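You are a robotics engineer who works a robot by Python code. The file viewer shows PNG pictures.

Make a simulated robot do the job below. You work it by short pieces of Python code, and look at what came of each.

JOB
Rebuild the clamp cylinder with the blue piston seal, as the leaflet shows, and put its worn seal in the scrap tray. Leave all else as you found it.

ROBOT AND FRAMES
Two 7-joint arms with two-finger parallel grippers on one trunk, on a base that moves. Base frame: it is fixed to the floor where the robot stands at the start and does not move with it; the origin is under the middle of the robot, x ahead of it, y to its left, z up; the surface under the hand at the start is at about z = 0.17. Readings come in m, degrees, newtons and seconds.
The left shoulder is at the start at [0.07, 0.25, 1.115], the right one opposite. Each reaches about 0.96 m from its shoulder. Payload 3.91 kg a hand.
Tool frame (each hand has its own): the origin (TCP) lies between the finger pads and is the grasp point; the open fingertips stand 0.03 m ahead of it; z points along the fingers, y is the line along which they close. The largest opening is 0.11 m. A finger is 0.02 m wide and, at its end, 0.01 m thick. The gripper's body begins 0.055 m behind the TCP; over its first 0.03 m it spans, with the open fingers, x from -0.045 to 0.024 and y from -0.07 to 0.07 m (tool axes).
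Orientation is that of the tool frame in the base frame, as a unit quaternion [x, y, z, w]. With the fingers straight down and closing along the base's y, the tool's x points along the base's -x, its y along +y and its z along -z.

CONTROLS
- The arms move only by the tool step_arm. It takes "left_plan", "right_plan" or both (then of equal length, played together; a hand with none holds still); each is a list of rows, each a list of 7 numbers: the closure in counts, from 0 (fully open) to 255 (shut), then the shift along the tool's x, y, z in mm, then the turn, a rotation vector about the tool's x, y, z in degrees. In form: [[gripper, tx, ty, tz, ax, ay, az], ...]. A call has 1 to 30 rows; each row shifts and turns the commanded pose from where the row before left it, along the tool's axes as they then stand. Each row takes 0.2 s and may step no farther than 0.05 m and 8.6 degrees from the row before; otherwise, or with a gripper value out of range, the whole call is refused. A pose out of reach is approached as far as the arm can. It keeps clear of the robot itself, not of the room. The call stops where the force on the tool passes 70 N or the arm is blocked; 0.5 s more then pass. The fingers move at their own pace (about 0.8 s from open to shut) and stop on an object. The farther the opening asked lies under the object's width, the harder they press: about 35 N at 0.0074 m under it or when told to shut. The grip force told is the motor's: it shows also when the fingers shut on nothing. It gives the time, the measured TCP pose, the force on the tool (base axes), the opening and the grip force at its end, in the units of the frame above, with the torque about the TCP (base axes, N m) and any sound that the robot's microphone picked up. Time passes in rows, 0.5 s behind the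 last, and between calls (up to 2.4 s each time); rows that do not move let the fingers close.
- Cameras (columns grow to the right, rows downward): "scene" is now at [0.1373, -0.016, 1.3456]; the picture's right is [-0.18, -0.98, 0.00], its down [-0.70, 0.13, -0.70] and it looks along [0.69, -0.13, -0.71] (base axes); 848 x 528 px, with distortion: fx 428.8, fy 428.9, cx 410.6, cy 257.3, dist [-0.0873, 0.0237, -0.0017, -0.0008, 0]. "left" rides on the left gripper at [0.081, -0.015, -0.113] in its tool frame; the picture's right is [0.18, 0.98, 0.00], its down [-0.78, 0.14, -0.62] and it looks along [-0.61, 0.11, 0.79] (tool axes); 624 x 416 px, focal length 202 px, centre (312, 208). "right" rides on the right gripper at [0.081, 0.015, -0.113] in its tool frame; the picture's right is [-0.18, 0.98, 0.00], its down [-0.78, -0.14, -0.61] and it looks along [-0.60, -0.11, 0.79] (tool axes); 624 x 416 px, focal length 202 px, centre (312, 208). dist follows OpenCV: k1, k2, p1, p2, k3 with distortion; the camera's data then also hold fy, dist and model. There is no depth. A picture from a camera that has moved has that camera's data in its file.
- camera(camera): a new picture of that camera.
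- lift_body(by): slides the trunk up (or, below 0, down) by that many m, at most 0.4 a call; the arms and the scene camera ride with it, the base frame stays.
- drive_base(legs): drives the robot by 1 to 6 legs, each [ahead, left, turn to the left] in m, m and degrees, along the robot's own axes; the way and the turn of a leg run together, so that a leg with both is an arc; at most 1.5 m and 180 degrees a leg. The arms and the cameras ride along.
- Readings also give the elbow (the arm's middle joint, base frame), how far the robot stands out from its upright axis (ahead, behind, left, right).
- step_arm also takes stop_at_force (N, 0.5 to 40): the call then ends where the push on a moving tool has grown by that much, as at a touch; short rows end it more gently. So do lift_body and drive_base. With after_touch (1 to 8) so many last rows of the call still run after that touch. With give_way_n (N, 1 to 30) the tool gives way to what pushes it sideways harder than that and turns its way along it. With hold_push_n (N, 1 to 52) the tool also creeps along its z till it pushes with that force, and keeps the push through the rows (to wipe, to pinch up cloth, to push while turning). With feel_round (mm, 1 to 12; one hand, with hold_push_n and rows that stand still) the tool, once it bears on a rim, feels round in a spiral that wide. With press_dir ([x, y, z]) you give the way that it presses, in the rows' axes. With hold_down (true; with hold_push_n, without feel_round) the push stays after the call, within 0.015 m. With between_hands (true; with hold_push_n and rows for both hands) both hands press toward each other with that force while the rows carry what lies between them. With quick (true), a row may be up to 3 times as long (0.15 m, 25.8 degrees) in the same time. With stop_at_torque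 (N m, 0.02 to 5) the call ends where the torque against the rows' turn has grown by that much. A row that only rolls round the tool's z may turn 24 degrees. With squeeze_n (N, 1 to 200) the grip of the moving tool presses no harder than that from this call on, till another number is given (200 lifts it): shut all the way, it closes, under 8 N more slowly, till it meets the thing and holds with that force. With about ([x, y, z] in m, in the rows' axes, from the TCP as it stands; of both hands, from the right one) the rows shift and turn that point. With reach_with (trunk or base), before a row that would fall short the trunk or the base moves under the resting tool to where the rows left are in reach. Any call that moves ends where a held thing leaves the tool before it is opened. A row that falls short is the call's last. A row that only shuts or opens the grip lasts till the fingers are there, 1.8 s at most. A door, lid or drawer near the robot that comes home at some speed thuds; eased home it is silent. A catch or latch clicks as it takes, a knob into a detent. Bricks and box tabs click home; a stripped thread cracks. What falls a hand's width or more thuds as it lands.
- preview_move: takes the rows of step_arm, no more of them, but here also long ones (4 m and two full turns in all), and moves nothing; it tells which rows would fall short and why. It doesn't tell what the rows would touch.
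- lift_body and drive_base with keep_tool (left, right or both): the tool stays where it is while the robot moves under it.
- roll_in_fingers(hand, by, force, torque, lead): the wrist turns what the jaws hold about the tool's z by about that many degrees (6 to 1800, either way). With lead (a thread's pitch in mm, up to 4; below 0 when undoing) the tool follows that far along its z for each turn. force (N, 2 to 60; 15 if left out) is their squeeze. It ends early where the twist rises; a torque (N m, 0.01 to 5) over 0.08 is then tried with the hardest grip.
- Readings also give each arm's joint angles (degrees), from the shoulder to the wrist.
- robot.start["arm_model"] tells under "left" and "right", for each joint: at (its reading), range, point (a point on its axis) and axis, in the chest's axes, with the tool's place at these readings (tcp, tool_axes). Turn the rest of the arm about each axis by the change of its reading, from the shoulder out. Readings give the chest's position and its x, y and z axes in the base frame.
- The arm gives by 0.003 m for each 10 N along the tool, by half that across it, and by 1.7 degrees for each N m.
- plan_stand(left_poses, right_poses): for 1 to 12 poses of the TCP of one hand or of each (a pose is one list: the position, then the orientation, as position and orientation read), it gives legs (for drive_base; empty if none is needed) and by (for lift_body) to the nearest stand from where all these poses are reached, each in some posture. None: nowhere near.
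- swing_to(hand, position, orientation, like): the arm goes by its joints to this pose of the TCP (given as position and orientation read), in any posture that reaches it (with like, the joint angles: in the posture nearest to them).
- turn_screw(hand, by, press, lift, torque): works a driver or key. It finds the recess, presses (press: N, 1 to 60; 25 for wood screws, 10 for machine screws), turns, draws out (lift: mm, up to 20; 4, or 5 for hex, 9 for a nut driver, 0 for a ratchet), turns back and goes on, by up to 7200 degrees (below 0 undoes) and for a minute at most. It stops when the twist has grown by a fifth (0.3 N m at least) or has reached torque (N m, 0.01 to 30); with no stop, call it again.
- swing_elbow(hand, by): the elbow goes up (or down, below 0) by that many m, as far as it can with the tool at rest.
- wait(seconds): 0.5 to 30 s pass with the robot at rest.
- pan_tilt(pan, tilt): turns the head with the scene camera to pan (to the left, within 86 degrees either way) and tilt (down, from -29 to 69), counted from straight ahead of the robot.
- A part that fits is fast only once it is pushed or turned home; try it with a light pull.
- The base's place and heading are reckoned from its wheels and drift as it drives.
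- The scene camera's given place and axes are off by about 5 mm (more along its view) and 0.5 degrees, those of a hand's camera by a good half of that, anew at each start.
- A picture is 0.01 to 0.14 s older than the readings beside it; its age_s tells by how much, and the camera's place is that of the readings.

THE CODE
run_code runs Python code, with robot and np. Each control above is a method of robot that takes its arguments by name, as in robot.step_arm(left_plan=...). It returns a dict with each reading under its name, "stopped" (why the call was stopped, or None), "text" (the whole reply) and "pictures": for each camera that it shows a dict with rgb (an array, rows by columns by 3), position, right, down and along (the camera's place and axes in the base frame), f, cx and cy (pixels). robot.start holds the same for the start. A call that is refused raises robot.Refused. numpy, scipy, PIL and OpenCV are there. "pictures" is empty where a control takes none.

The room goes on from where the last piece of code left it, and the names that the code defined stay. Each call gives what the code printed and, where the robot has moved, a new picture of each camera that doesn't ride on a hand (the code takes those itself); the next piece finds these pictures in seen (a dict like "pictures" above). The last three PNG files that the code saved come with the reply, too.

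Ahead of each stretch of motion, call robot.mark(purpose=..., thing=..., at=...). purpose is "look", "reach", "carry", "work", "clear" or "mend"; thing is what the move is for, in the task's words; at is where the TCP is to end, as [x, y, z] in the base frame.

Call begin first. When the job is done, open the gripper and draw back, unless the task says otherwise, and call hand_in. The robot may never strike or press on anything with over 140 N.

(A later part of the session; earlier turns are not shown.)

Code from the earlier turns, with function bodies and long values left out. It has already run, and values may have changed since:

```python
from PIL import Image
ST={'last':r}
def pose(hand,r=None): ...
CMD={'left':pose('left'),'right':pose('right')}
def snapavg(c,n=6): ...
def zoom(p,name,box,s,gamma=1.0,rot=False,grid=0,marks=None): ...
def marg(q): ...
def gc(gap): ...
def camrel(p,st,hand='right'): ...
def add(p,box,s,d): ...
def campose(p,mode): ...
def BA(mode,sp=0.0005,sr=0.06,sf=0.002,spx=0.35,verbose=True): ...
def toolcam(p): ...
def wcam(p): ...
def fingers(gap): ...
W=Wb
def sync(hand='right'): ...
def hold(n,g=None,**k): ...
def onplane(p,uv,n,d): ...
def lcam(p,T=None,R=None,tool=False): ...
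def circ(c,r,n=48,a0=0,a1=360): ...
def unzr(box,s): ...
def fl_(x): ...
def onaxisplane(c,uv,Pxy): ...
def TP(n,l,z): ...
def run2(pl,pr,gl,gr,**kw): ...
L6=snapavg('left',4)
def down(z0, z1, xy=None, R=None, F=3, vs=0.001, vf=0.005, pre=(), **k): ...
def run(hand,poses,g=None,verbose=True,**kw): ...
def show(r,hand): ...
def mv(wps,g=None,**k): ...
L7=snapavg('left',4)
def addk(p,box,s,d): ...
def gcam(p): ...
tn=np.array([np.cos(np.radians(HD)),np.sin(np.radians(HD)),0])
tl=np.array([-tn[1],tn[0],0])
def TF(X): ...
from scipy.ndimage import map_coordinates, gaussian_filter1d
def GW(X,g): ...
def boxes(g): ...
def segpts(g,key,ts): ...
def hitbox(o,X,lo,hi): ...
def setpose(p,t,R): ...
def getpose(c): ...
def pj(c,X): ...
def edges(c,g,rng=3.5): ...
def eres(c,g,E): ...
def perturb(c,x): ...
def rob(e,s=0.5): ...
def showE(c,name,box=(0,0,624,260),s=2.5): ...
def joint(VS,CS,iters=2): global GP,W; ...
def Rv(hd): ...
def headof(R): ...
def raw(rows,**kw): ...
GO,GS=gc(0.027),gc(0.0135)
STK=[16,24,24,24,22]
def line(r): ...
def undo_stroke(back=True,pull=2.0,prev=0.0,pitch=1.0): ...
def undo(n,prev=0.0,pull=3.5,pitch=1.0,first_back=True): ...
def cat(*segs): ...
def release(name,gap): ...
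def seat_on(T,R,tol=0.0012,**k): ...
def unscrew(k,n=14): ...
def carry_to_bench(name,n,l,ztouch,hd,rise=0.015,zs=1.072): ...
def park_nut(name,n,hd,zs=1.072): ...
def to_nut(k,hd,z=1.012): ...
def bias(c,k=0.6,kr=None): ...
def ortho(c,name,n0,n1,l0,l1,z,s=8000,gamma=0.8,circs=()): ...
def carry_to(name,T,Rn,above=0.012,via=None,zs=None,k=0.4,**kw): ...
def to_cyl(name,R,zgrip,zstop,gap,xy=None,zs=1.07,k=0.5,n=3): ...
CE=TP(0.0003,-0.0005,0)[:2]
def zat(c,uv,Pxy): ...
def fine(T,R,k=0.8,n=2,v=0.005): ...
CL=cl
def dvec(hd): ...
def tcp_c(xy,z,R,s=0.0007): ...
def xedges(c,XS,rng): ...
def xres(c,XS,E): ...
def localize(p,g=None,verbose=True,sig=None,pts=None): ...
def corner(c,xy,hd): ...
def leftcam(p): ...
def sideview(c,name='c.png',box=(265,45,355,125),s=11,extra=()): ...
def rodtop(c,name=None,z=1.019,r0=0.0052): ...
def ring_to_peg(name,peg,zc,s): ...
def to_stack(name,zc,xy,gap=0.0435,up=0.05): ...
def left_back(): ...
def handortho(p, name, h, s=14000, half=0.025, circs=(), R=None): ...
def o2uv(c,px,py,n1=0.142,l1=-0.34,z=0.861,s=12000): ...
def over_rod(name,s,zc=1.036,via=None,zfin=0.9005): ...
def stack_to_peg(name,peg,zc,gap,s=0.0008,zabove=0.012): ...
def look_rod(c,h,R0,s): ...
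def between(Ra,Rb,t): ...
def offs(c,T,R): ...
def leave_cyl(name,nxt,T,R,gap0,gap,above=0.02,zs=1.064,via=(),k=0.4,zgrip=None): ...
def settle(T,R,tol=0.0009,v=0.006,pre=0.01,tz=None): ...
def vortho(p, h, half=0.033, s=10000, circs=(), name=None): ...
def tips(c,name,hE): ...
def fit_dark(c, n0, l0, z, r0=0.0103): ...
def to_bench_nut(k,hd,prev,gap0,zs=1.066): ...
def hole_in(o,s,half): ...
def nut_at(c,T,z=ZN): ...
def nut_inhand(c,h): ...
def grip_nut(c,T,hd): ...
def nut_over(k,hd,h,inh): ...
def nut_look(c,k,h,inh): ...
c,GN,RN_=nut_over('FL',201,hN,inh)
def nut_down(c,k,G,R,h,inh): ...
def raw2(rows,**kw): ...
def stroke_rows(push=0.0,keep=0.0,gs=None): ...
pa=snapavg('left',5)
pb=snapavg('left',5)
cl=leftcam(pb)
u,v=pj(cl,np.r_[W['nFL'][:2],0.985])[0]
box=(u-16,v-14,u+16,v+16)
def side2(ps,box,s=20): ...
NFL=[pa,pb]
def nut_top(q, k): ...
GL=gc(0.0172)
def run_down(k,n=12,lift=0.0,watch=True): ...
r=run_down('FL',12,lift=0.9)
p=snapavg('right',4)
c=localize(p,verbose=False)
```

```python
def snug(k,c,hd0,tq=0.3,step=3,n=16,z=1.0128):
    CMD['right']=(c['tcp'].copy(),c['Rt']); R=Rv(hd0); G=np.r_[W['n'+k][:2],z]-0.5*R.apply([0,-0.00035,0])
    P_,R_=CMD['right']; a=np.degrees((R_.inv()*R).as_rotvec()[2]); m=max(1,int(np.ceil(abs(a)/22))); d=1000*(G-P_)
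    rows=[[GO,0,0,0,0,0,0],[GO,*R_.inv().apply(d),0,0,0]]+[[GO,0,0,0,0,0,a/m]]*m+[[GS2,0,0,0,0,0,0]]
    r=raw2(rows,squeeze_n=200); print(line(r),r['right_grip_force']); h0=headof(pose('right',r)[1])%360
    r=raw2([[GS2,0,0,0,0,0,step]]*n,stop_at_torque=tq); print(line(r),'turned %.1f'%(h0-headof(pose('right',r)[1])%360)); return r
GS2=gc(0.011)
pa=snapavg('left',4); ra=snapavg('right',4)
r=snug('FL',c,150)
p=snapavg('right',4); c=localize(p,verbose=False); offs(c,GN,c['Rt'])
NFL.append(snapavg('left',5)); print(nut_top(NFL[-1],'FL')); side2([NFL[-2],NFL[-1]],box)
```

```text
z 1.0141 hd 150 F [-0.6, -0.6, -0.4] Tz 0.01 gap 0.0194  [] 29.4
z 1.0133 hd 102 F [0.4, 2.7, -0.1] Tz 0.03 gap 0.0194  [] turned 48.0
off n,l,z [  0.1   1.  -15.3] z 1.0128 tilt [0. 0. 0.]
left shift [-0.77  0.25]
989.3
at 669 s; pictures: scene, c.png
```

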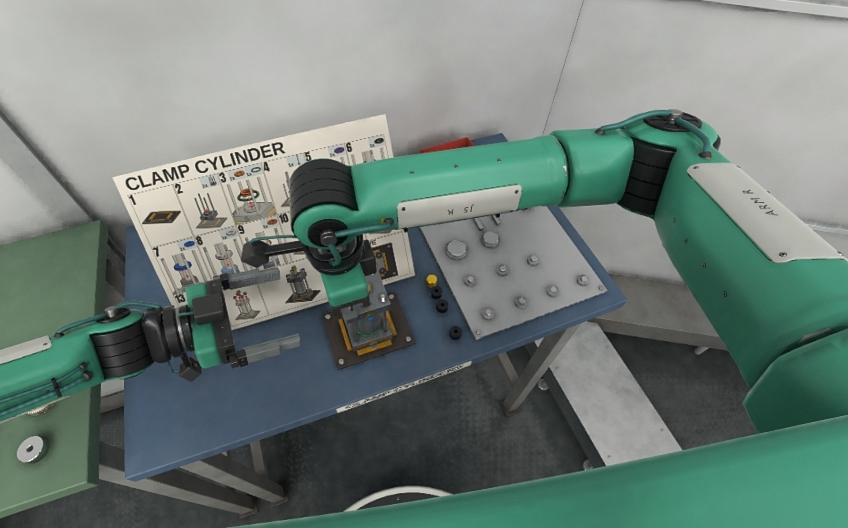

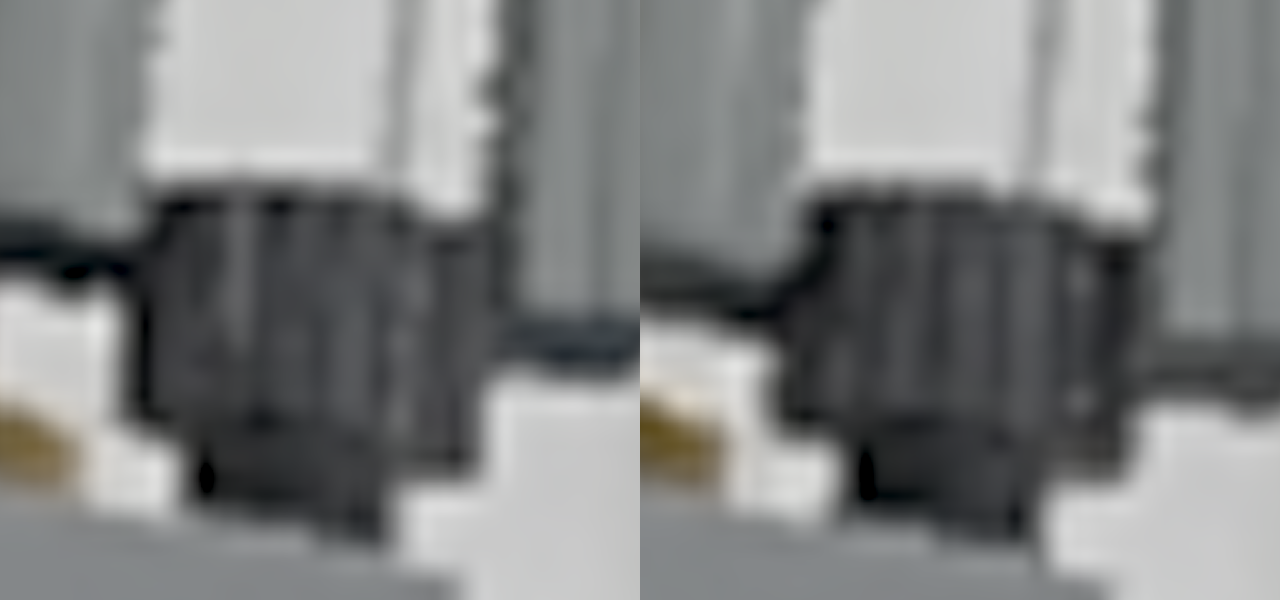

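```python
print(W['nFL'])
pa=snapavg('right',8); h0=headof(pose('right')[1])%360
r=raw2([[GS2,0,0,0,0,0,1.5]]*6,stop_at_torque=0.12); print(line(r),'turned %.1f'%(h0-headof(pose('right',r)[1])%360))
pb=snapavg('right',8)
o1=zoom(pa,'a.png',(288,152,338,208),13,0.4); o2=zoom(pb,'a.png',(288,152,338,208),13,0.4)
Image.fromarray(np.hstack([o1,o2])).save('a.png')
```

```text
[0.4587 0.2742 0.9904]
z 1.0133 hd 93 F [1.1, 3.3, -0.7] Tz 0.06 gap 0.0194  [] turned 9.1
at 670 s; pictures: scene, a.png
```

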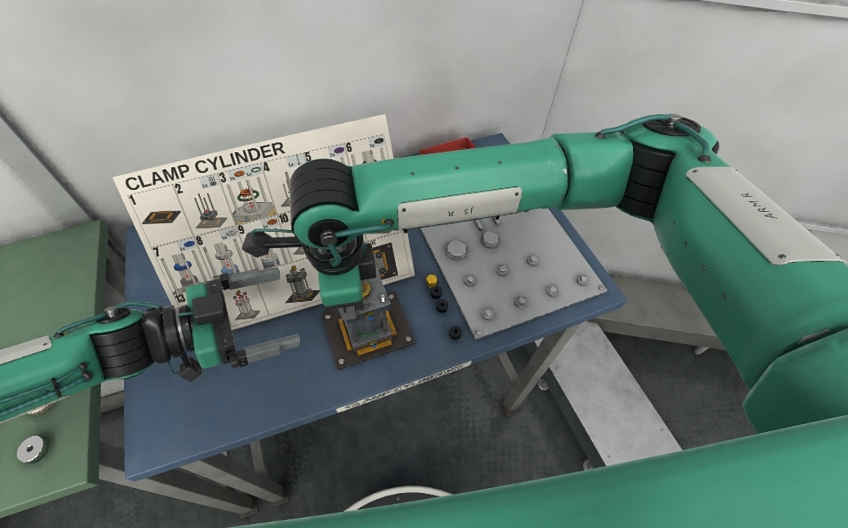

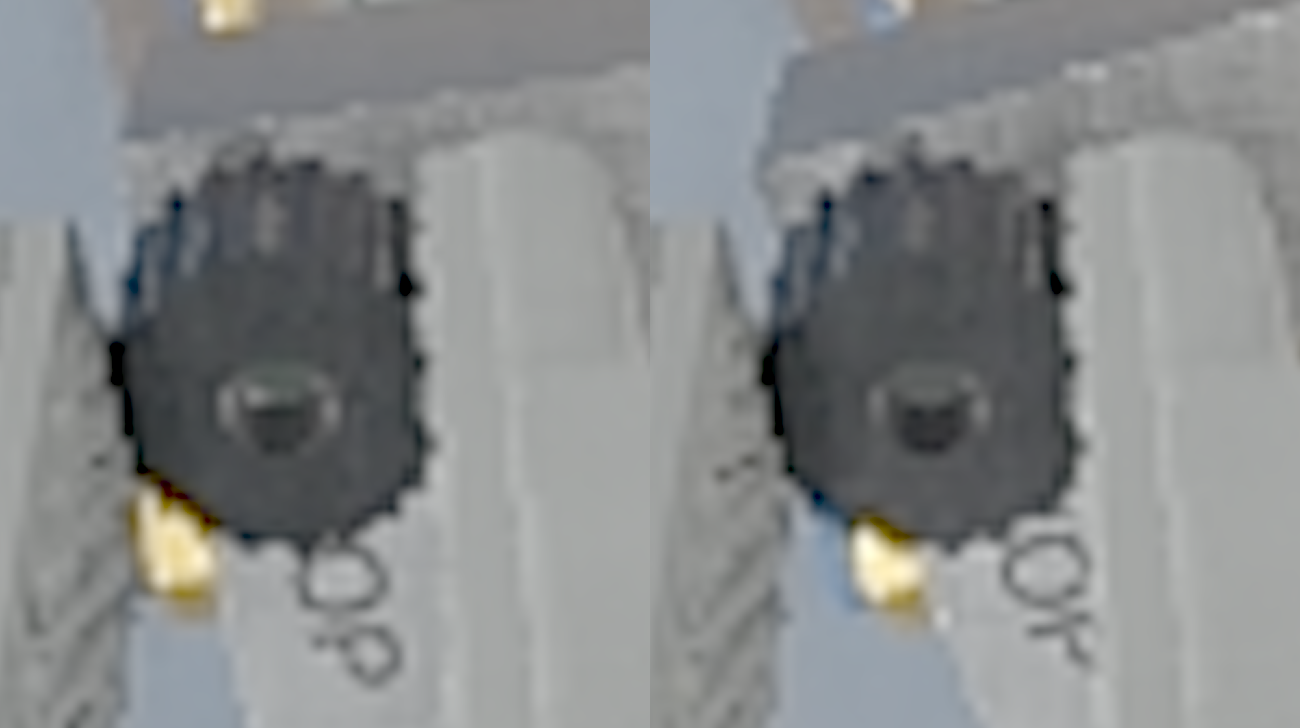

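```python
def firm(hd0,hd1,tq=0.3,step=6,look=True):
    h=(headof(CMD['right'][1])+30)%360-30; a=h-hd0; m=max(1,int(np.ceil(abs(a)/23)))
    r=raw2([[GO,0,0,0,0,0,0]]+[[GO,0,0,0,0,0,a/m]]*m+[[GS2,0,0,0,0,0,0]]); h0=headof(pose('right',r)[1])%360
    pa=snapavg('right',6); n=int(round((hd0-hd1)/step))
    r=raw2([[GS2,0,0,0,0,0,(hd0-hd1)/n]]*n,stop_at_torque=tq); print(line(r),'turned %.1f'%((h0-headof(pose('right',r)[1]))%360))
    pb=snapavg('right',6)
    Image.fromarray(np.hstack([zoom(q,'a.png',(288,152,338,208),13,0.4) for q in (pa,pb)])).save('a.png'); return r
r=firm(200,92,0.3,6)
NFL.append(snapavg('left',5)); print(nut_top(NFL[-1],'FL')); side2([NFL[-2],NFL[-1]],box)
```

```text
z 1.0126 hd 92 F [-2.1, -1.4, 1.9] Tz 0.25 gap 0.0198  [] turned 107.9
left shift [-0.3  0. ]
989.1
at 678 s; pictures: scene, a.png, c.png
```

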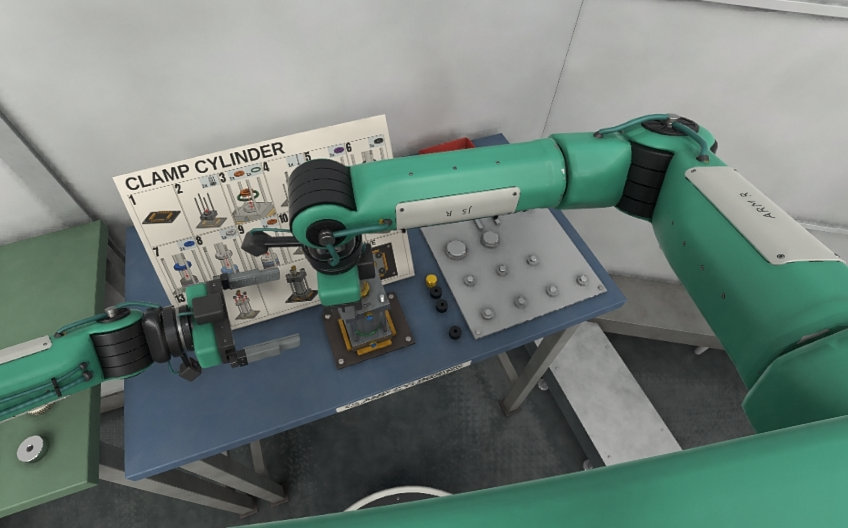

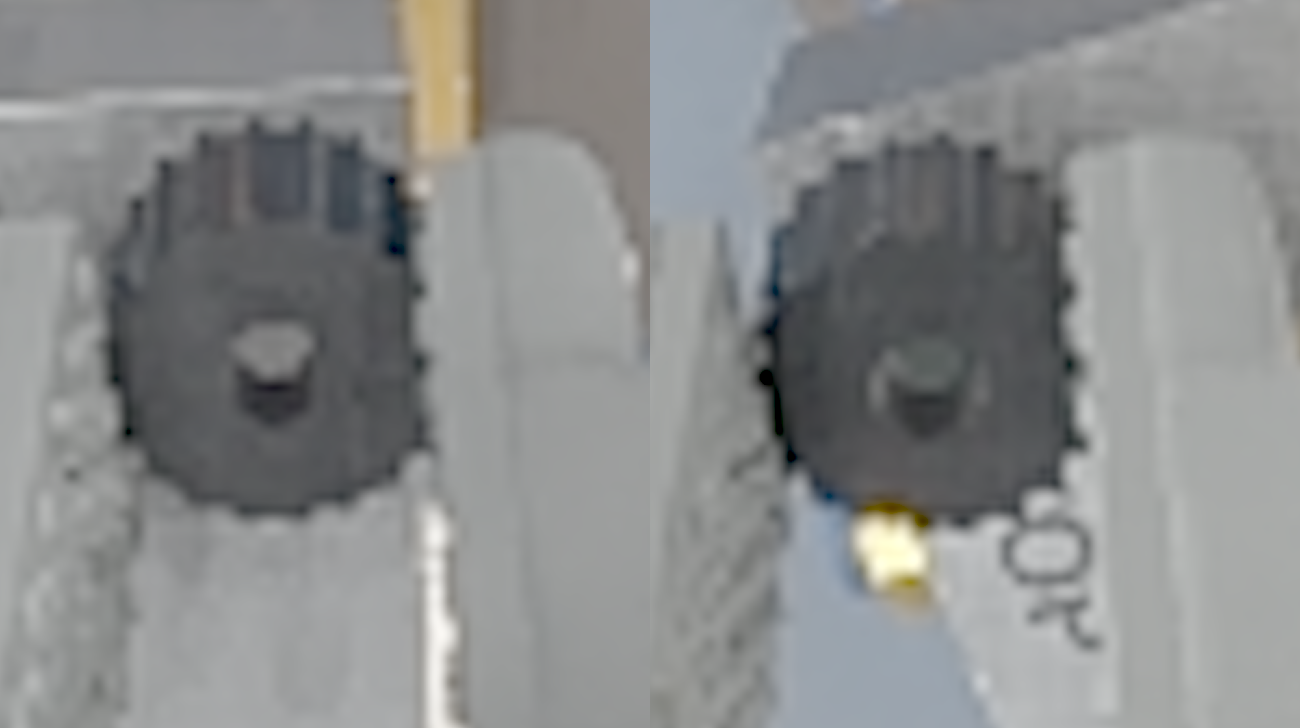

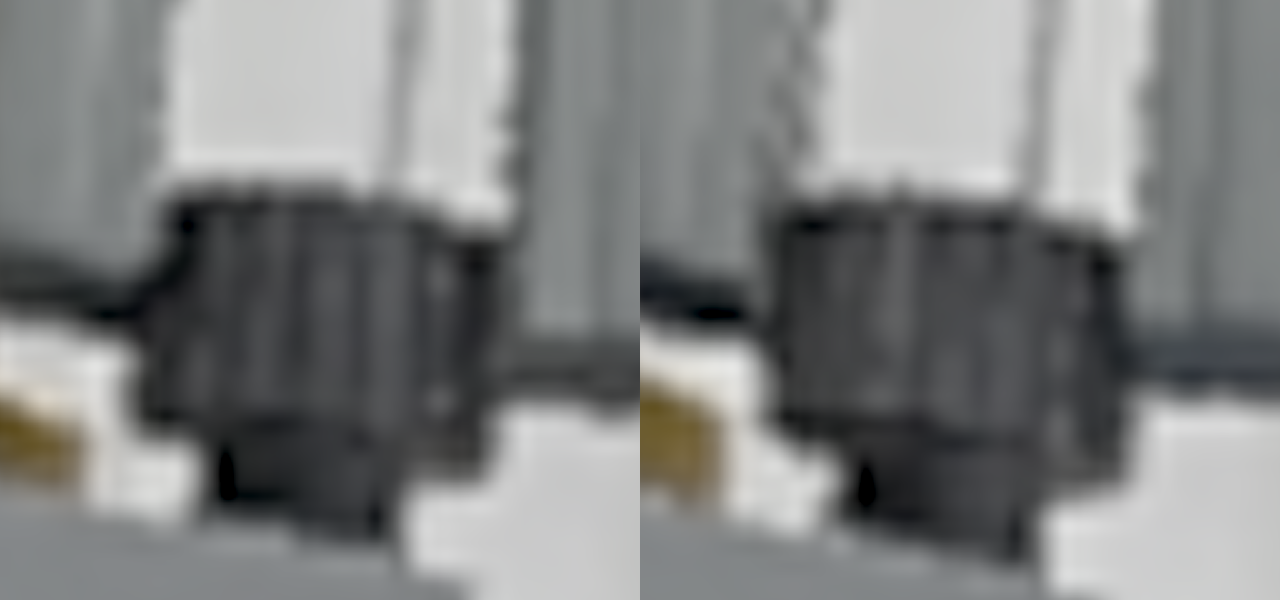

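```python
pl=snapavg('left',8)
def edgeov(qa,qb,box,s):
    a=zoom(qa,'c.png',box,s,0.7,rot=True); b=zoom(qb,'c.png',box,s,0.7,rot=True)
    ga=a.mean(2); gb=b.mean(2); return a,b,np.dstack([ga,gb,gb]).astype(np.uint8)
a,b,d=edgeov(NFL[0],pl,(255,5,360,200),5)
Image.fromarray(np.hstack([a,b,d])).save('c.png')
ps=snapavg('scene',5); zoom(ps,'b.png',(310,250,430,380),7,0.9)
print(line(ST['last']), ST['last']['right_ft_torque'])
```

```text
z 1.0126 hd 92 F [-2.1, -1.4, 1.9] Tz 0.25 gap 0.0198  [] [-0.04, 0.04, 0.25]
at 678 s; pictures: c.png, b.png
```

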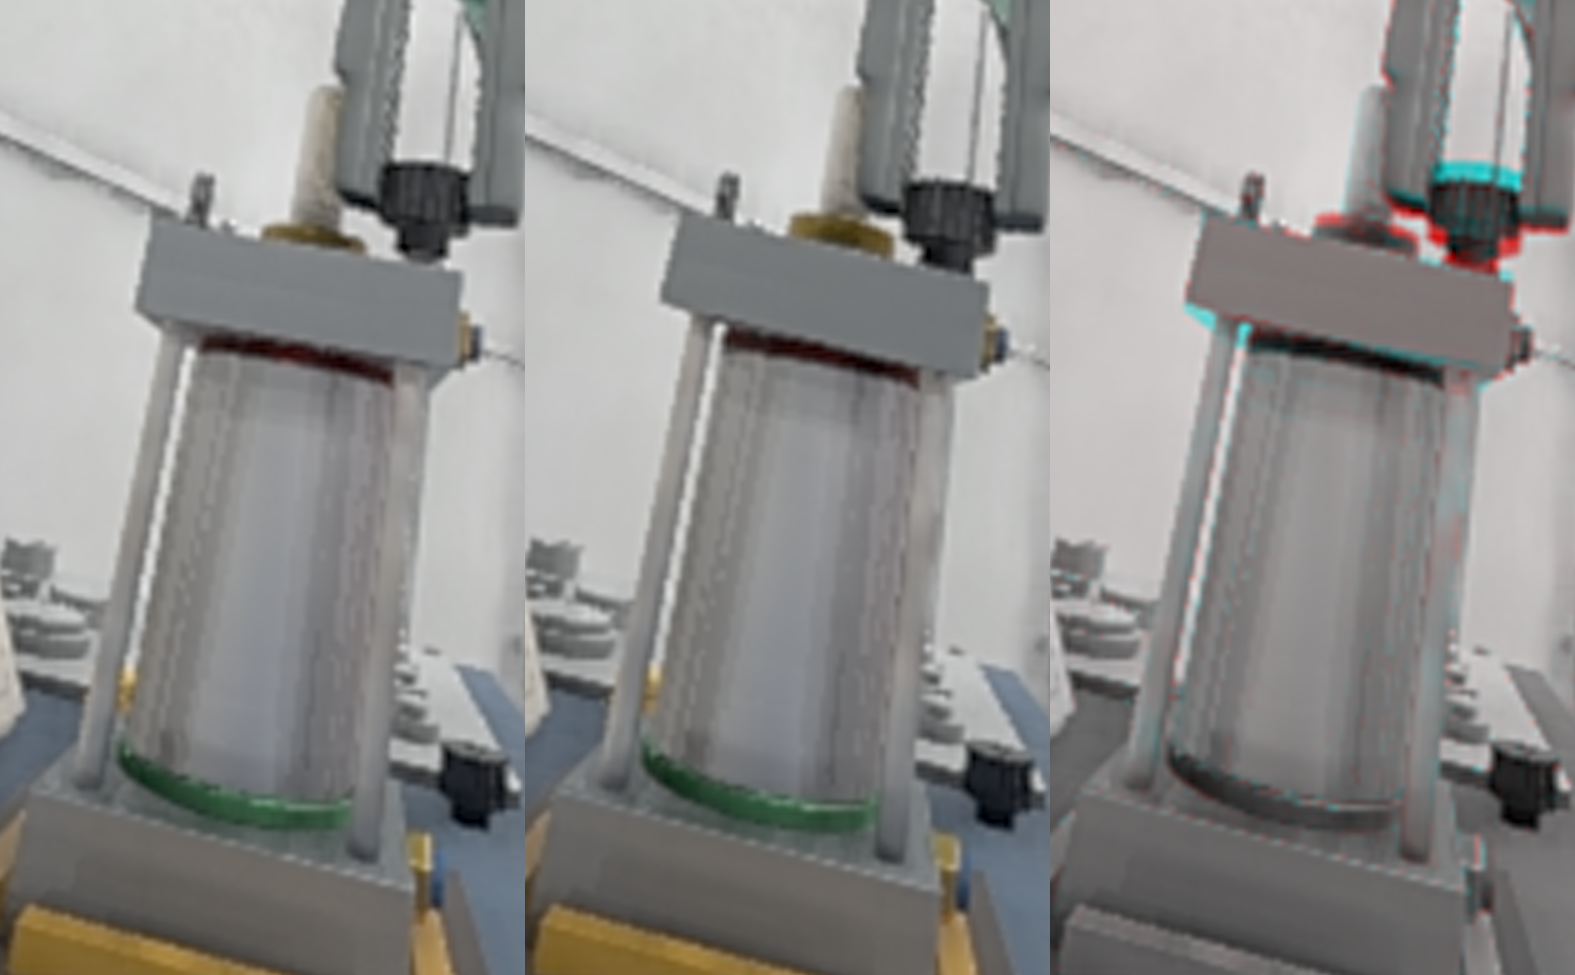

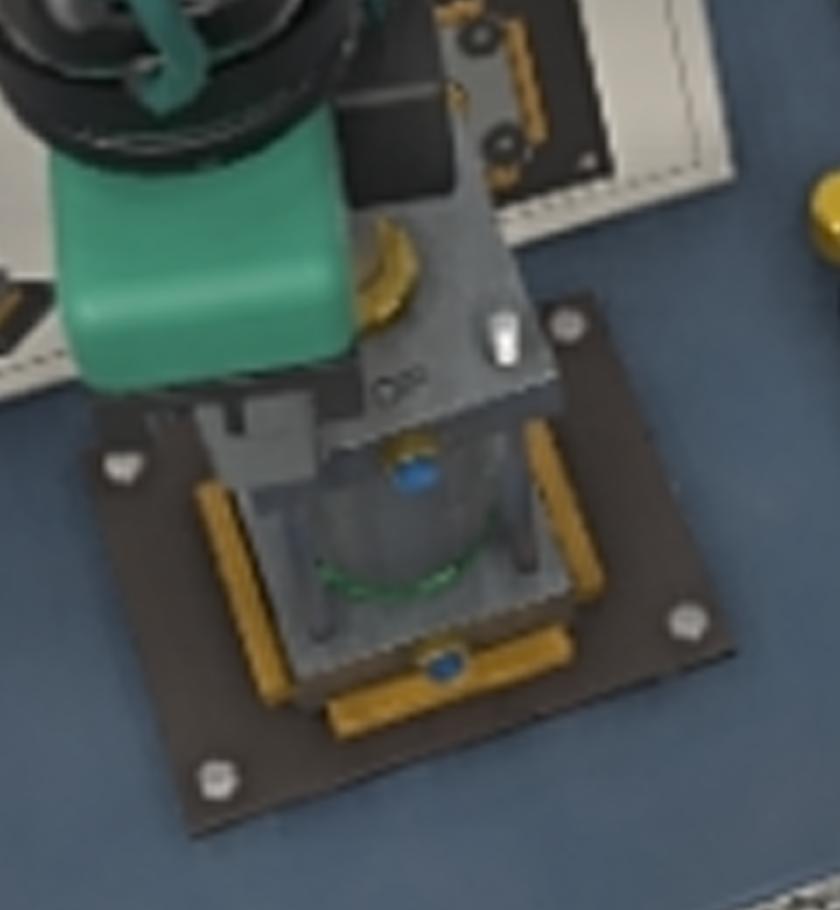

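```python
robot.mark(purpose="mend",thing="thumb nut",at=[W['nFL'][0],W['nFL'][1],1.013])
def gland_top(q):
    # height of the gland's upper edge at its far-left side, from the side camera (relative measure)
    with contextlib.redirect_stdout(io.StringIO()): cl=leftcam(q)
    X0=np.r_[CE,0]; d=cl['position'][:2]-X0[:2]; d=np.r_[d/np.linalg.norm(d),0]; sd=np.array([-d[1],d[0],0]); sd*=np.sign(sd@tn)
    zs=np.arange(0.988,0.9765,-0.0001); out=[]
    for a in np.linspace(0.009,0.012,7):
        X=X0+d*np.sqrt(0.014**2-a*a)+sd*a+zs[:,None]*np.array([0,0,1]); uv,_=pj(cl,X)
        g=map_coordinates(q['f32'][...,2],[uv[:,1],uv[:,0]],order=1); th=0.5*(g[:15].mean()+g.min()); out.append(zs[np.argmax(g<th)])
    return float(np.round(1000*np.median(out),2))
import io,contextlib
print([gland_top(q) for q in NFL])
r=raw2([[GS2,0,0,0,0,0,-a] for a in STK]); print(line(r),gland_top(snapavg('left',4)))
r=raw2([[GO,0,0,0,0,0,0]]+[[GO,0,0,0,0,0,a] for a in STK]+[[GS,0,0,0,0,0,0]]+[[GS,0,0,0,0,0,-a] for a in STK]); print(line(r))
pl=snapavg('left',8); print(gland_top(pl))
a,b,d=edgeov(NFL[0],pl,(255,100,360,200),5)
Image.fromarray(np.hstack([a,b,d])).save('c.png')
```

```text
[979.4, 979.5, 979.7, 980.3, 980.7, 982.2]
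z 1.0129 hd 202 F [-1.4, -2.5, -1.3] Tz -0.01 gap 0.0198  [] 981.5
z 1.0125 hd 202 F [-1.3, -2.5, -0.2] Tz 0.02 gap 0.0199  []
980.2
at 684 s; pictures: scene, c.png
```

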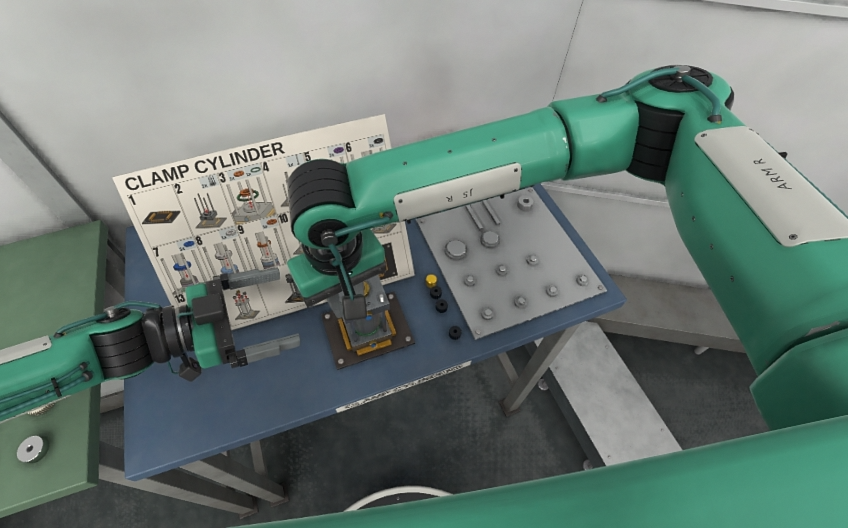

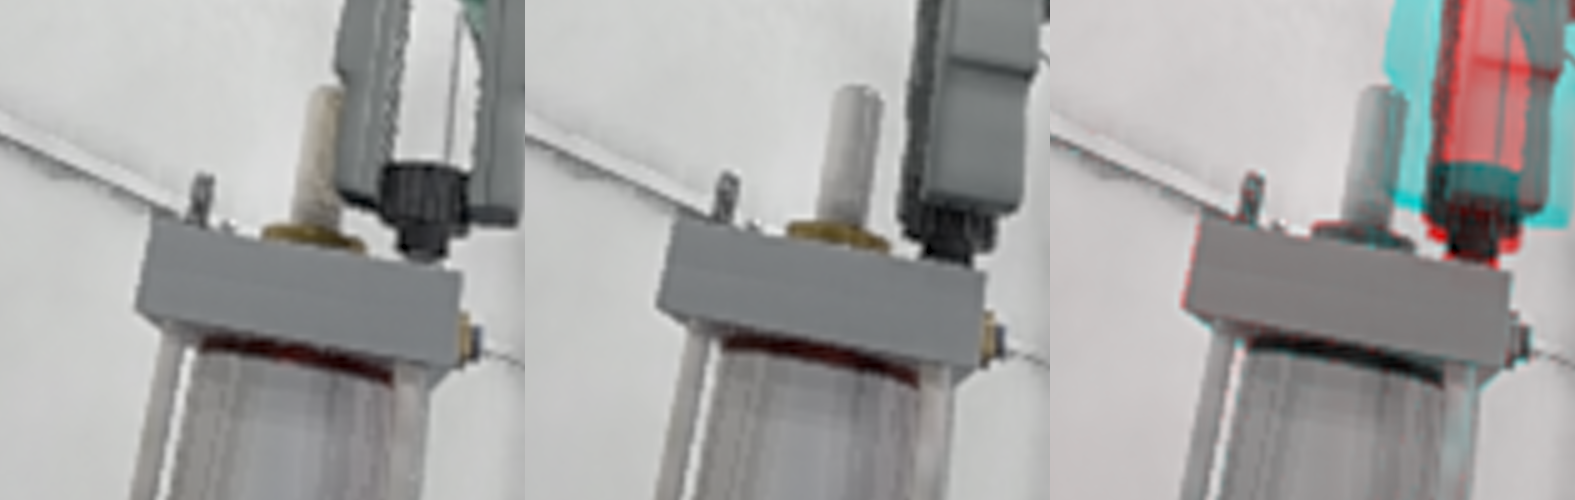

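```python
for k in ['L2','L3','L4','L5','L6','L7','L8','L9','LS']:
    v=globals()[k]
    if isinstance(v,dict): print(k,np.round(v['position'],4),v['state']['time'],np.round(v['state']['right_position'],3))
print(np.round(pl['position'],4))
ims=[zoom(globals()[k],'c.png',(255,130,345,200),5,0.6,rot=True) for k in ['L5','L6','L7','L8']]+[zoom(q,'c.png',(255,130,345,200),5,0.6,rot=True) for q in (NFL[3],NFL[5])]
Image.fromarray(np.vstack([np.hstack(ims[:3]),np.hstack(ims[3:])])).save('c.png')
```

```text
L2 [0.4193 0.4569 0.9701] 28.8 [0.489 0.254 1.06 ]
L3 [0.4388 0.3905 0.95  ] 30.6 [0.489 0.254 1.06 ]
L4 [0.4382 0.3914 0.951 ] 33.1 [0.49  0.254 1.081]
L5 [0.438  0.39   0.9474] 37.3 [0.49  0.254 1.081]
L6 [0.4202 0.5065 0.9311] 39.8 [0.541 0.138 0.884]
L7 [0.4203 0.5066 0.9311] 46.6 [0.469 0.223 1.03 ]
L8 [0.4211 0.5064 0.9317] 417.2 [0.478 0.238 1.062]
L9 [0.4208 0.5073 0.9309] 321.2 [0.489 0.254 1.075]
LS [0.4209 0.5073 0.9309] 358.6 [0.491 0.253 1.138]
[0.4204 0.5078 0.9304]
at 684 s; pictures: c.png
```

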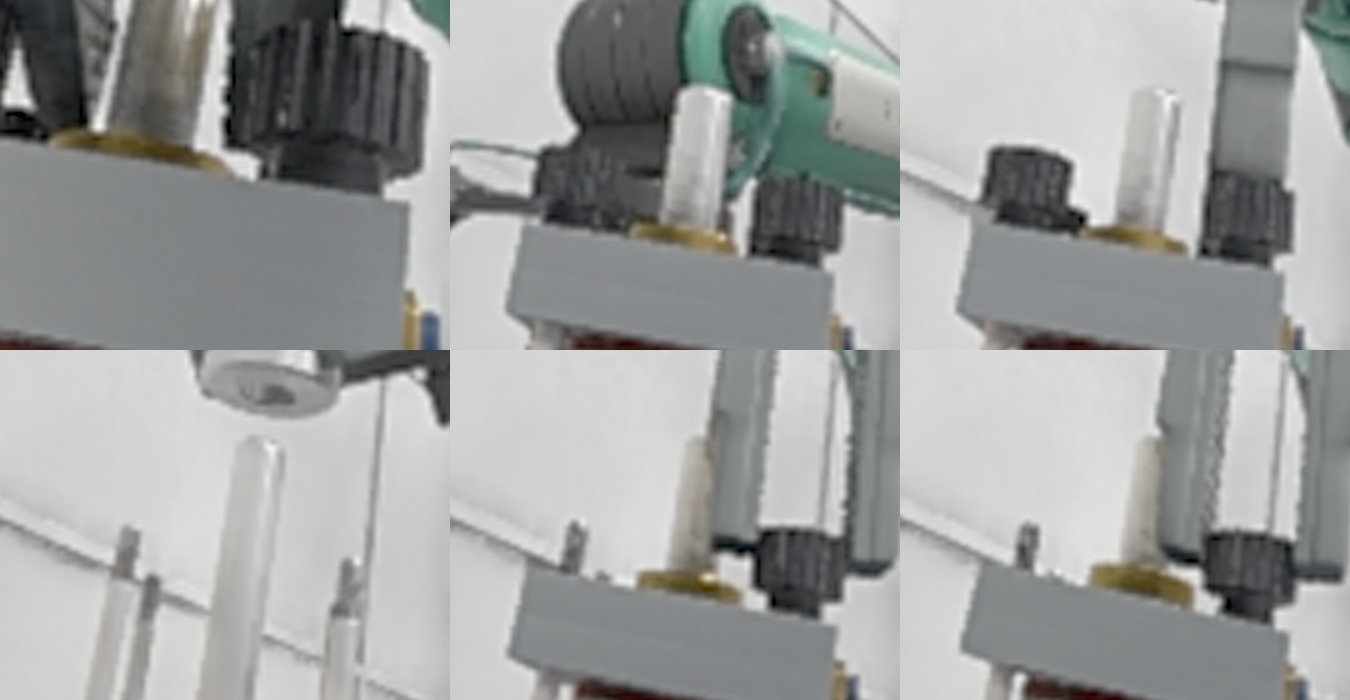

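```python
for nm,q in (('L6',L6),('L7',L7)):
    print(nm,'FL',nut_top(q,'FL'),'BL',nut_top(q,'BL'),'gland',gland_top(q))
print([nut_top(q,'FL') for q in NFL])
def aligned(q,box,s,g=0.6):
    with contextlib.redirect_stdout(io.StringIO()): cl=leftcam(q)
    dx,dy=cl['cx']-CL['cx'],cl['cy']-CL['cy']; return zoom(q,'c.png',(box[0]+dx,box[1]+dy,box[2]+dx,box[3]+dy),s,g,rot=True)
bx=(262,138,312,174)
ims=[aligned(q,bx,13) for q in (L6,L7,NFL[3],NFL[5])]
for im in ims:
    for y in range(0,im.shape[0],50): im[y,::6]=(255,0,255)
Image.fromarray(np.vstack([np.hstack(ims[:2]),np.hstack(ims[2:])])).save('c.png')
```

```text
left shift [ 0.38 -0.24]
left shift [ 0.38 -0.24]
L6 FL 990.0 BL 1002.0 gland 982.2
left shift [ 0.05 -0.56]
left shift [ 0.05 -0.56]
L7 FL 992.5 BL 989.9 gland 979.8
left shift [-0.05  0.13]
left shift [-0.18  0.11]
left shift [0.16 0.01]
left shift [-0.26  0.16]
left shift [-0.77  0.25]
left shift [-0.3  0. ]
[np.float64(993.3), np.float64(993.0), np.float64(992.4), np.float64(989.7), np.float64(989.3), np.float64(989.1)]
at 684 s; pictures: c.png
```

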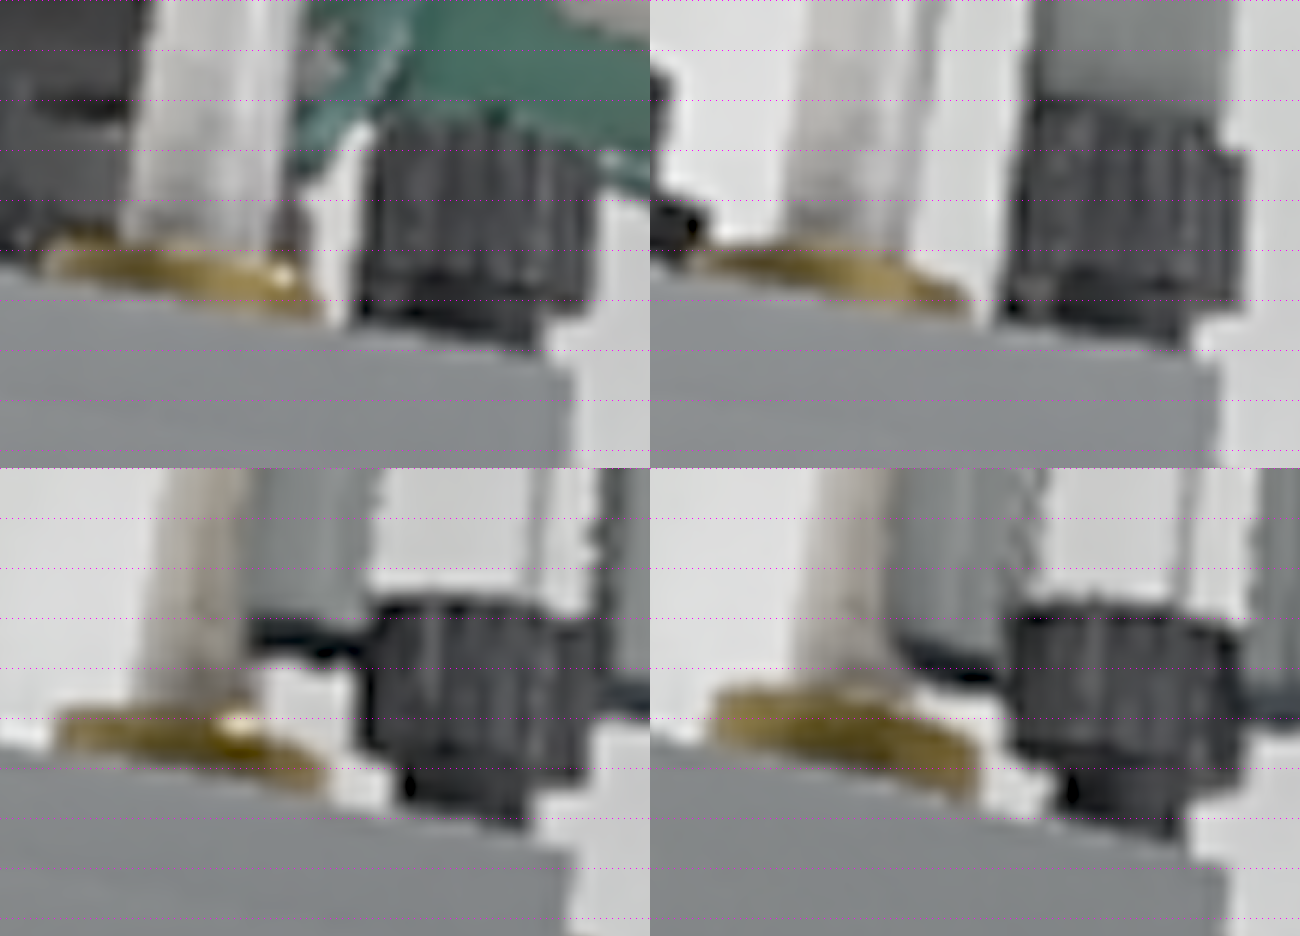

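```python
S4_=[20,24,24,22]
r=raw2([[GO,0,0,0,0,0,0]]+[[GO,0,0,0,0,0,a] for a in S4_]+[[GS,0,0,0,0,0,0]]+[[GS,0,0,0,0,0,-a] for a in S4_]+[[GO,0,0,0,0,0,0]]); print(line(r))
pl=snapavg('left',8); print(gland_top(pl))
a,b,d=edgeov(NFL[0],pl,(255,100,360,200),5)
Image.fromarray(np.hstack([a,b,d])).save('c.png')
p=snapavg('right',5); c=localize(p); offs(c,GN,c['Rt'])
```

```text
z 1.0132 hd 202 F [0.0, 0.3, 0.5] Tz 0.04 gap 0.0271  []
979.7
loc 290 n 272 mad 0.11 tcp [0.4577 0.2754 1.0128] true-read [ 0.   1.3 -0.4] sd [0.4 0.3 0.4]
off n,l,z [ -1.    0.9 -15.3] z 1.0128 tilt [0. 0. 0.]
at 687 s; pictures: scene, c.png
```

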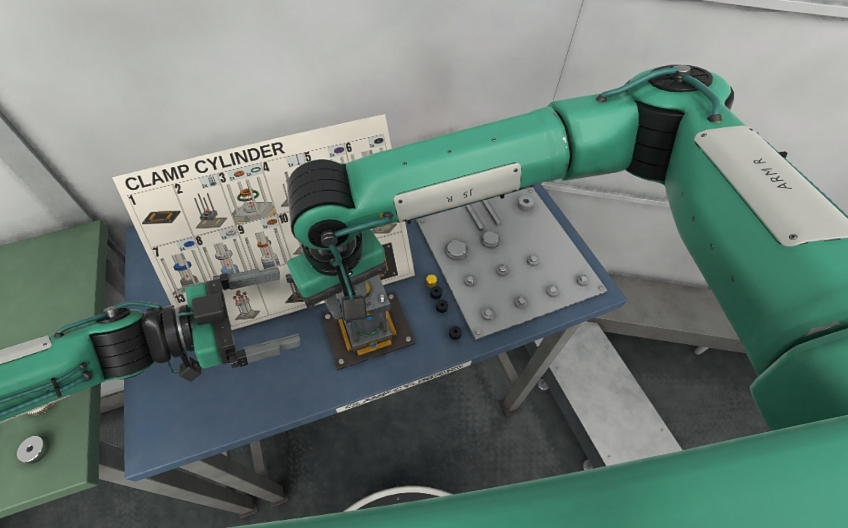

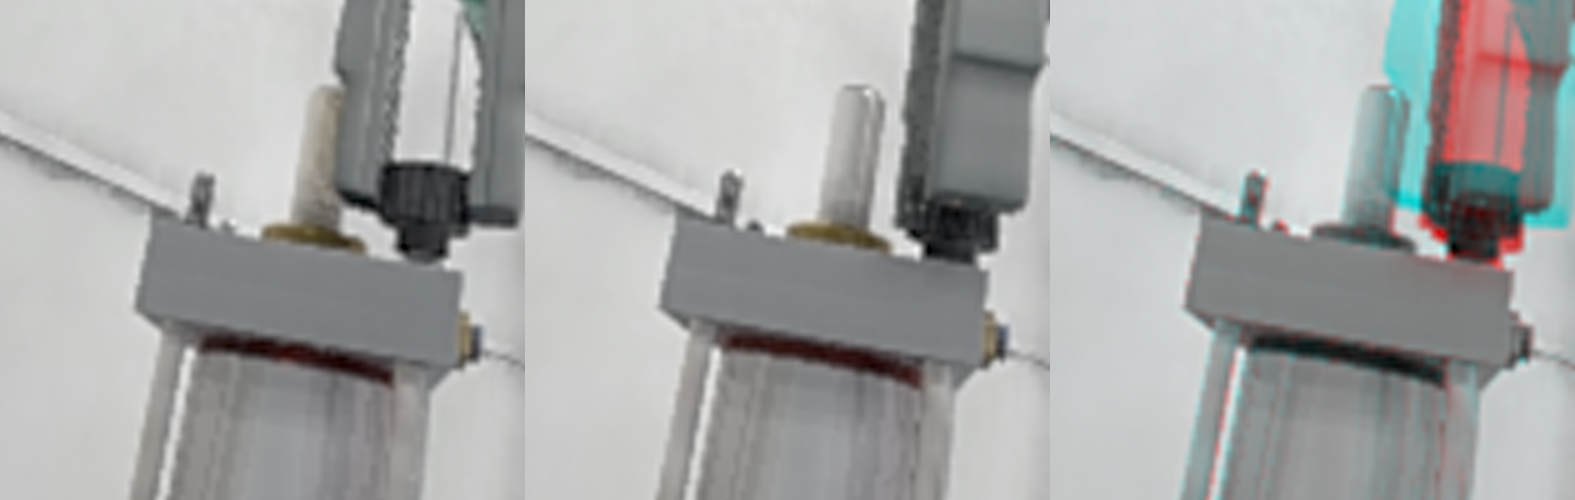

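```python
def studs(c,ks,name='b.png',zs=None):
    row=[]
    for i,k in enumerate(ks):
        n,l,_=TF(W['n'+k]); z=0.9857 if zs is None else zs[i]
        row.append(ortho(c,None,n-0.008,n+0.008,l-0.008,l+0.008,z,s=20000,gamma=0.6,circs=[(n,l,0.0025)])[:318,:318])
    Image.fromarray(np.hstack(row)).save(name)
studs(c,['FL','FR','BL','BR'],zs=[0.9905,0.9857,0.9857,0.9857])
print(bias(c,0.5))
c,TN=to_bench_nut('BR',192,'thumb nut',0.0271)
c,hN,inh=grip_nut(c,TN,192); print(hN)
pl=snapavg('left',8); cl=leftcam(pl)
zoom(pl,'c.png',(258,135,338,180),14,0.6,rot=True,marks=[pj(cl,circ(np.r_[W['n'+k][:2],0.9852],0.002))[0] for k in('BL','BR','FR')]+[pj(cl,circ(np.r_[W['nFL'][:2],0.990],0.0103))[0]])
```

```text
[-1.06  1.04 -0.04 -0.14 -0.06 -0.26]
t 689.7 stopped False | pos [0.4554 0.1027 0.8964] head -167.9 el 90.0 | F [1.1, 0.5, -0.4] T [-0.04, -0.02, -0.01] gap 0.0312 grip 0.1 | J [  71   38 -106  114 -116   72 -110] chest z 1.3249
   meas-cmd mm [ 0.6 -1.  -1.1] deg [0.11 0.01 0.06]
loc 291 n 171 mad 0.09 tcp [0.4541 0.104  0.8969] true-read [-1.3  1.3  0.5] sd [0.3 0.3 0.2]
bias [-0.69  0.38 -0.6   0.22  0.04 -0.02]
nut at dn,dl,hole mm [0.9 0.  6.1]
off n,l,z [-0.1  1.   0.9] z 0.8804 tilt [ 0.22  0.07 -0.03]
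t 692.1 stopped False | pos [0.4565 0.1037 0.8819] head -167.9 el 89.9 | F [0.8, 0.6, 1.4] T [0.02, -0.04, -0.04] gap 0.0201 grip 27.9 | J [  70   37 -107  112 -117   70 -110] chest z 1.3249
   meas-cmd mm [ 0.8 -0.2  2.4] deg [0.1  0.13 0.06]
off n,l,z [-0.3  0.8  1. ] z 0.8805 tilt [ 0.16  0.16 -0.03]
in hand x,y,hole mm [-0.4 -0.4  6.3]
0.02212521076239582
left shift [ 0.05 -0.09]
at 692 s; pictures: scene, b.png, a.png, c.png
```

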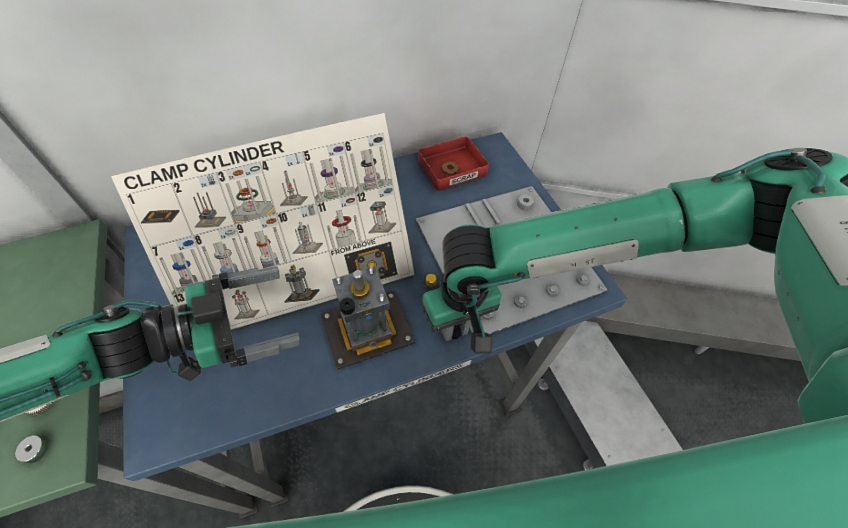

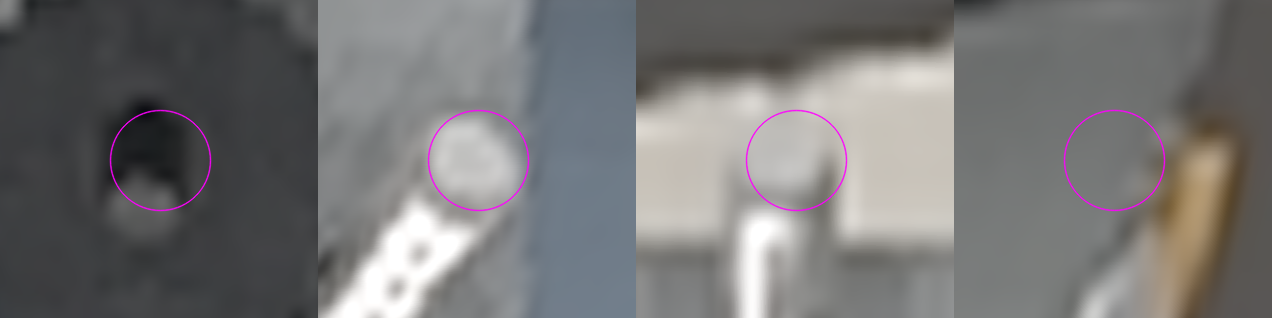

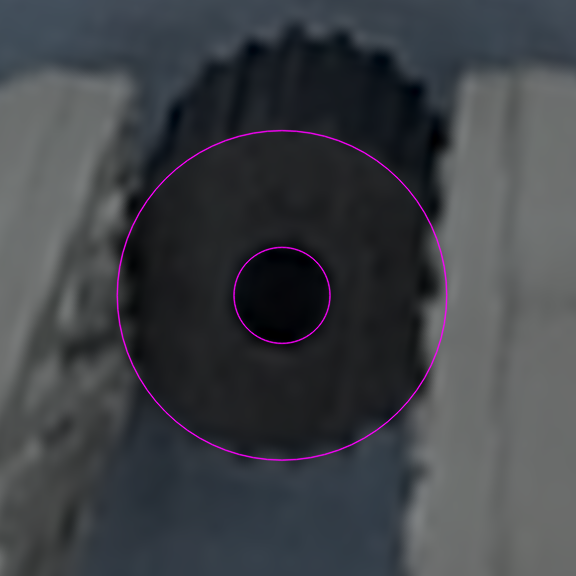

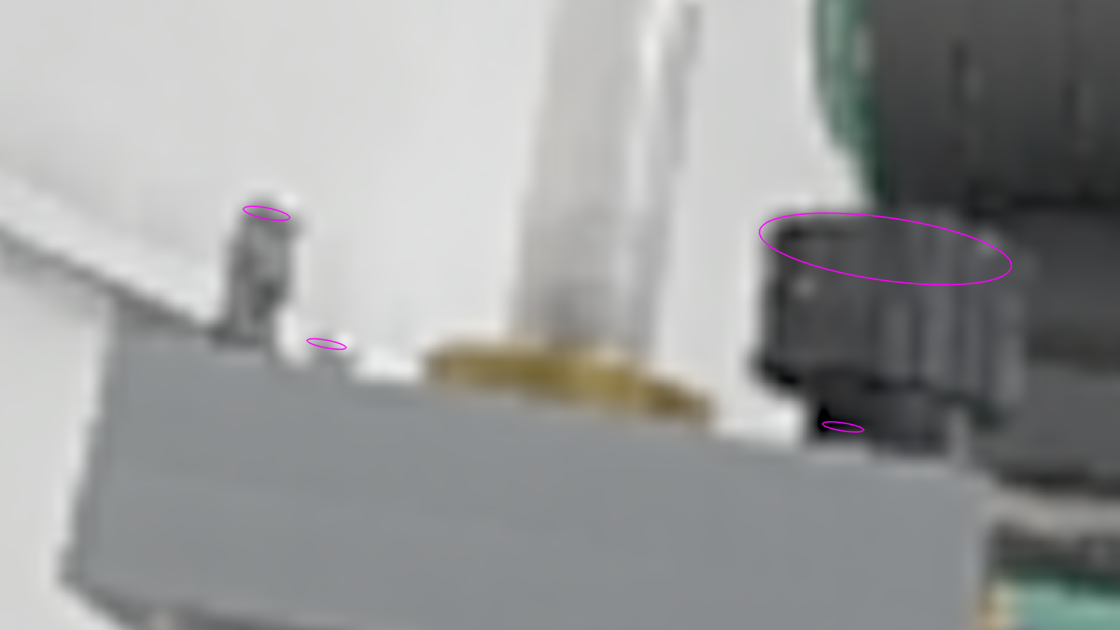

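```python
SH=-0.0002*tn+0.00055*tl
def stud(k): return np.r_[W['n'+k][:2],0]+SH
def nut_over(k,hd,h,inh):
    R=Rv(hd); G=stud(k)-R.apply(inh); zt=0.9857+0.018+h; G[2]=zt+0.003
    robot.mark(purpose="carry",thing="thumb nut",at=[G[0],G[1],0.977+0.018+h])
    P0,R0_=CMD['right']; h0=(headof(R0_)+30)%360-30; n,l,_=TF(G); zs=1.075 if k[1]=='L' else 1.062
    wps=[(P0+[0,0,0.10],R0_),(TP(0.5*(n+TF(P0)[0]),-0.115,zs-0.003),Rv(h0+0.3*(hd-h0))),(np.r_[G[:2],zs],Rv(h0+0.9*(hd-h0))),(G+[0,0,0.012],R)]
    r=mv(wps,v=0.04,w=8.4,blend=[0.04,0.035,0.012],verbose=False)
    p=snapavg('right',4); c=localize(p,verbose=False); offs(c,G+[0,0,0.012],R); bias(c,0.55); studs(c,['FL','FR','BL','BR'])
    r=mv([(G+[0,0,0.004],R),(G,R)],v=0.0035,blend=0.002,verbose=False)
    p=snapavg('right',5); c=localize(p,verbose=False); offs(c,G,R); print(r['right_joint angles']); nut_look(c,k,h,inh); return c,G,R
def nut_look(c,k,h,inh):
    pl=snapavg('left',5); cl=leftcam(pl); Cb=c['tcp']+c['Rt'].apply(inh+[0,0,h+0.018]); u,v=pj(cl,stud(k)+[0,0,0.988])[0]
    zoom(pl,'c.png',(u-22,v-18,u+22,v+26),18,0.55,rot=True,marks=[pj(cl,e)[0] for e in (circ(Cb,0.006),circ(stud(k)+[0,0,0.9857],0.002))])
    u,v=pj(c,stud(k)+[0,0,0.985])[0]
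    zoom(c,'a.png',(u-25,v-22,u+25,v+33),15,0.55,marks=[pj(c,circ(stud(k)+[0,0,0.972],0.0037))[0]]+[pj(c,circ(c['tcp']+c['Rt'].apply(inh+[0,0,h]),0.003))[0]])
c,GN,RN_=nut_over('BR',201,hN,inh)
```

```text
off n,l,z [-0.8  0.2 -0.1] z 1.0407 tilt [ 0.11  0.15 -0.18]
off n,l,z [-0.6  0.6  1.5] z 1.0304 tilt [-0.1  -0.28 -0.02]
[83.0, 19.8, -97.4, 103.2, -99.2, 82.1, -116.6]
left shift [-0.29 -0.3 ]
at 696 s; pictures: scene, b.png, c.png, a.png
```

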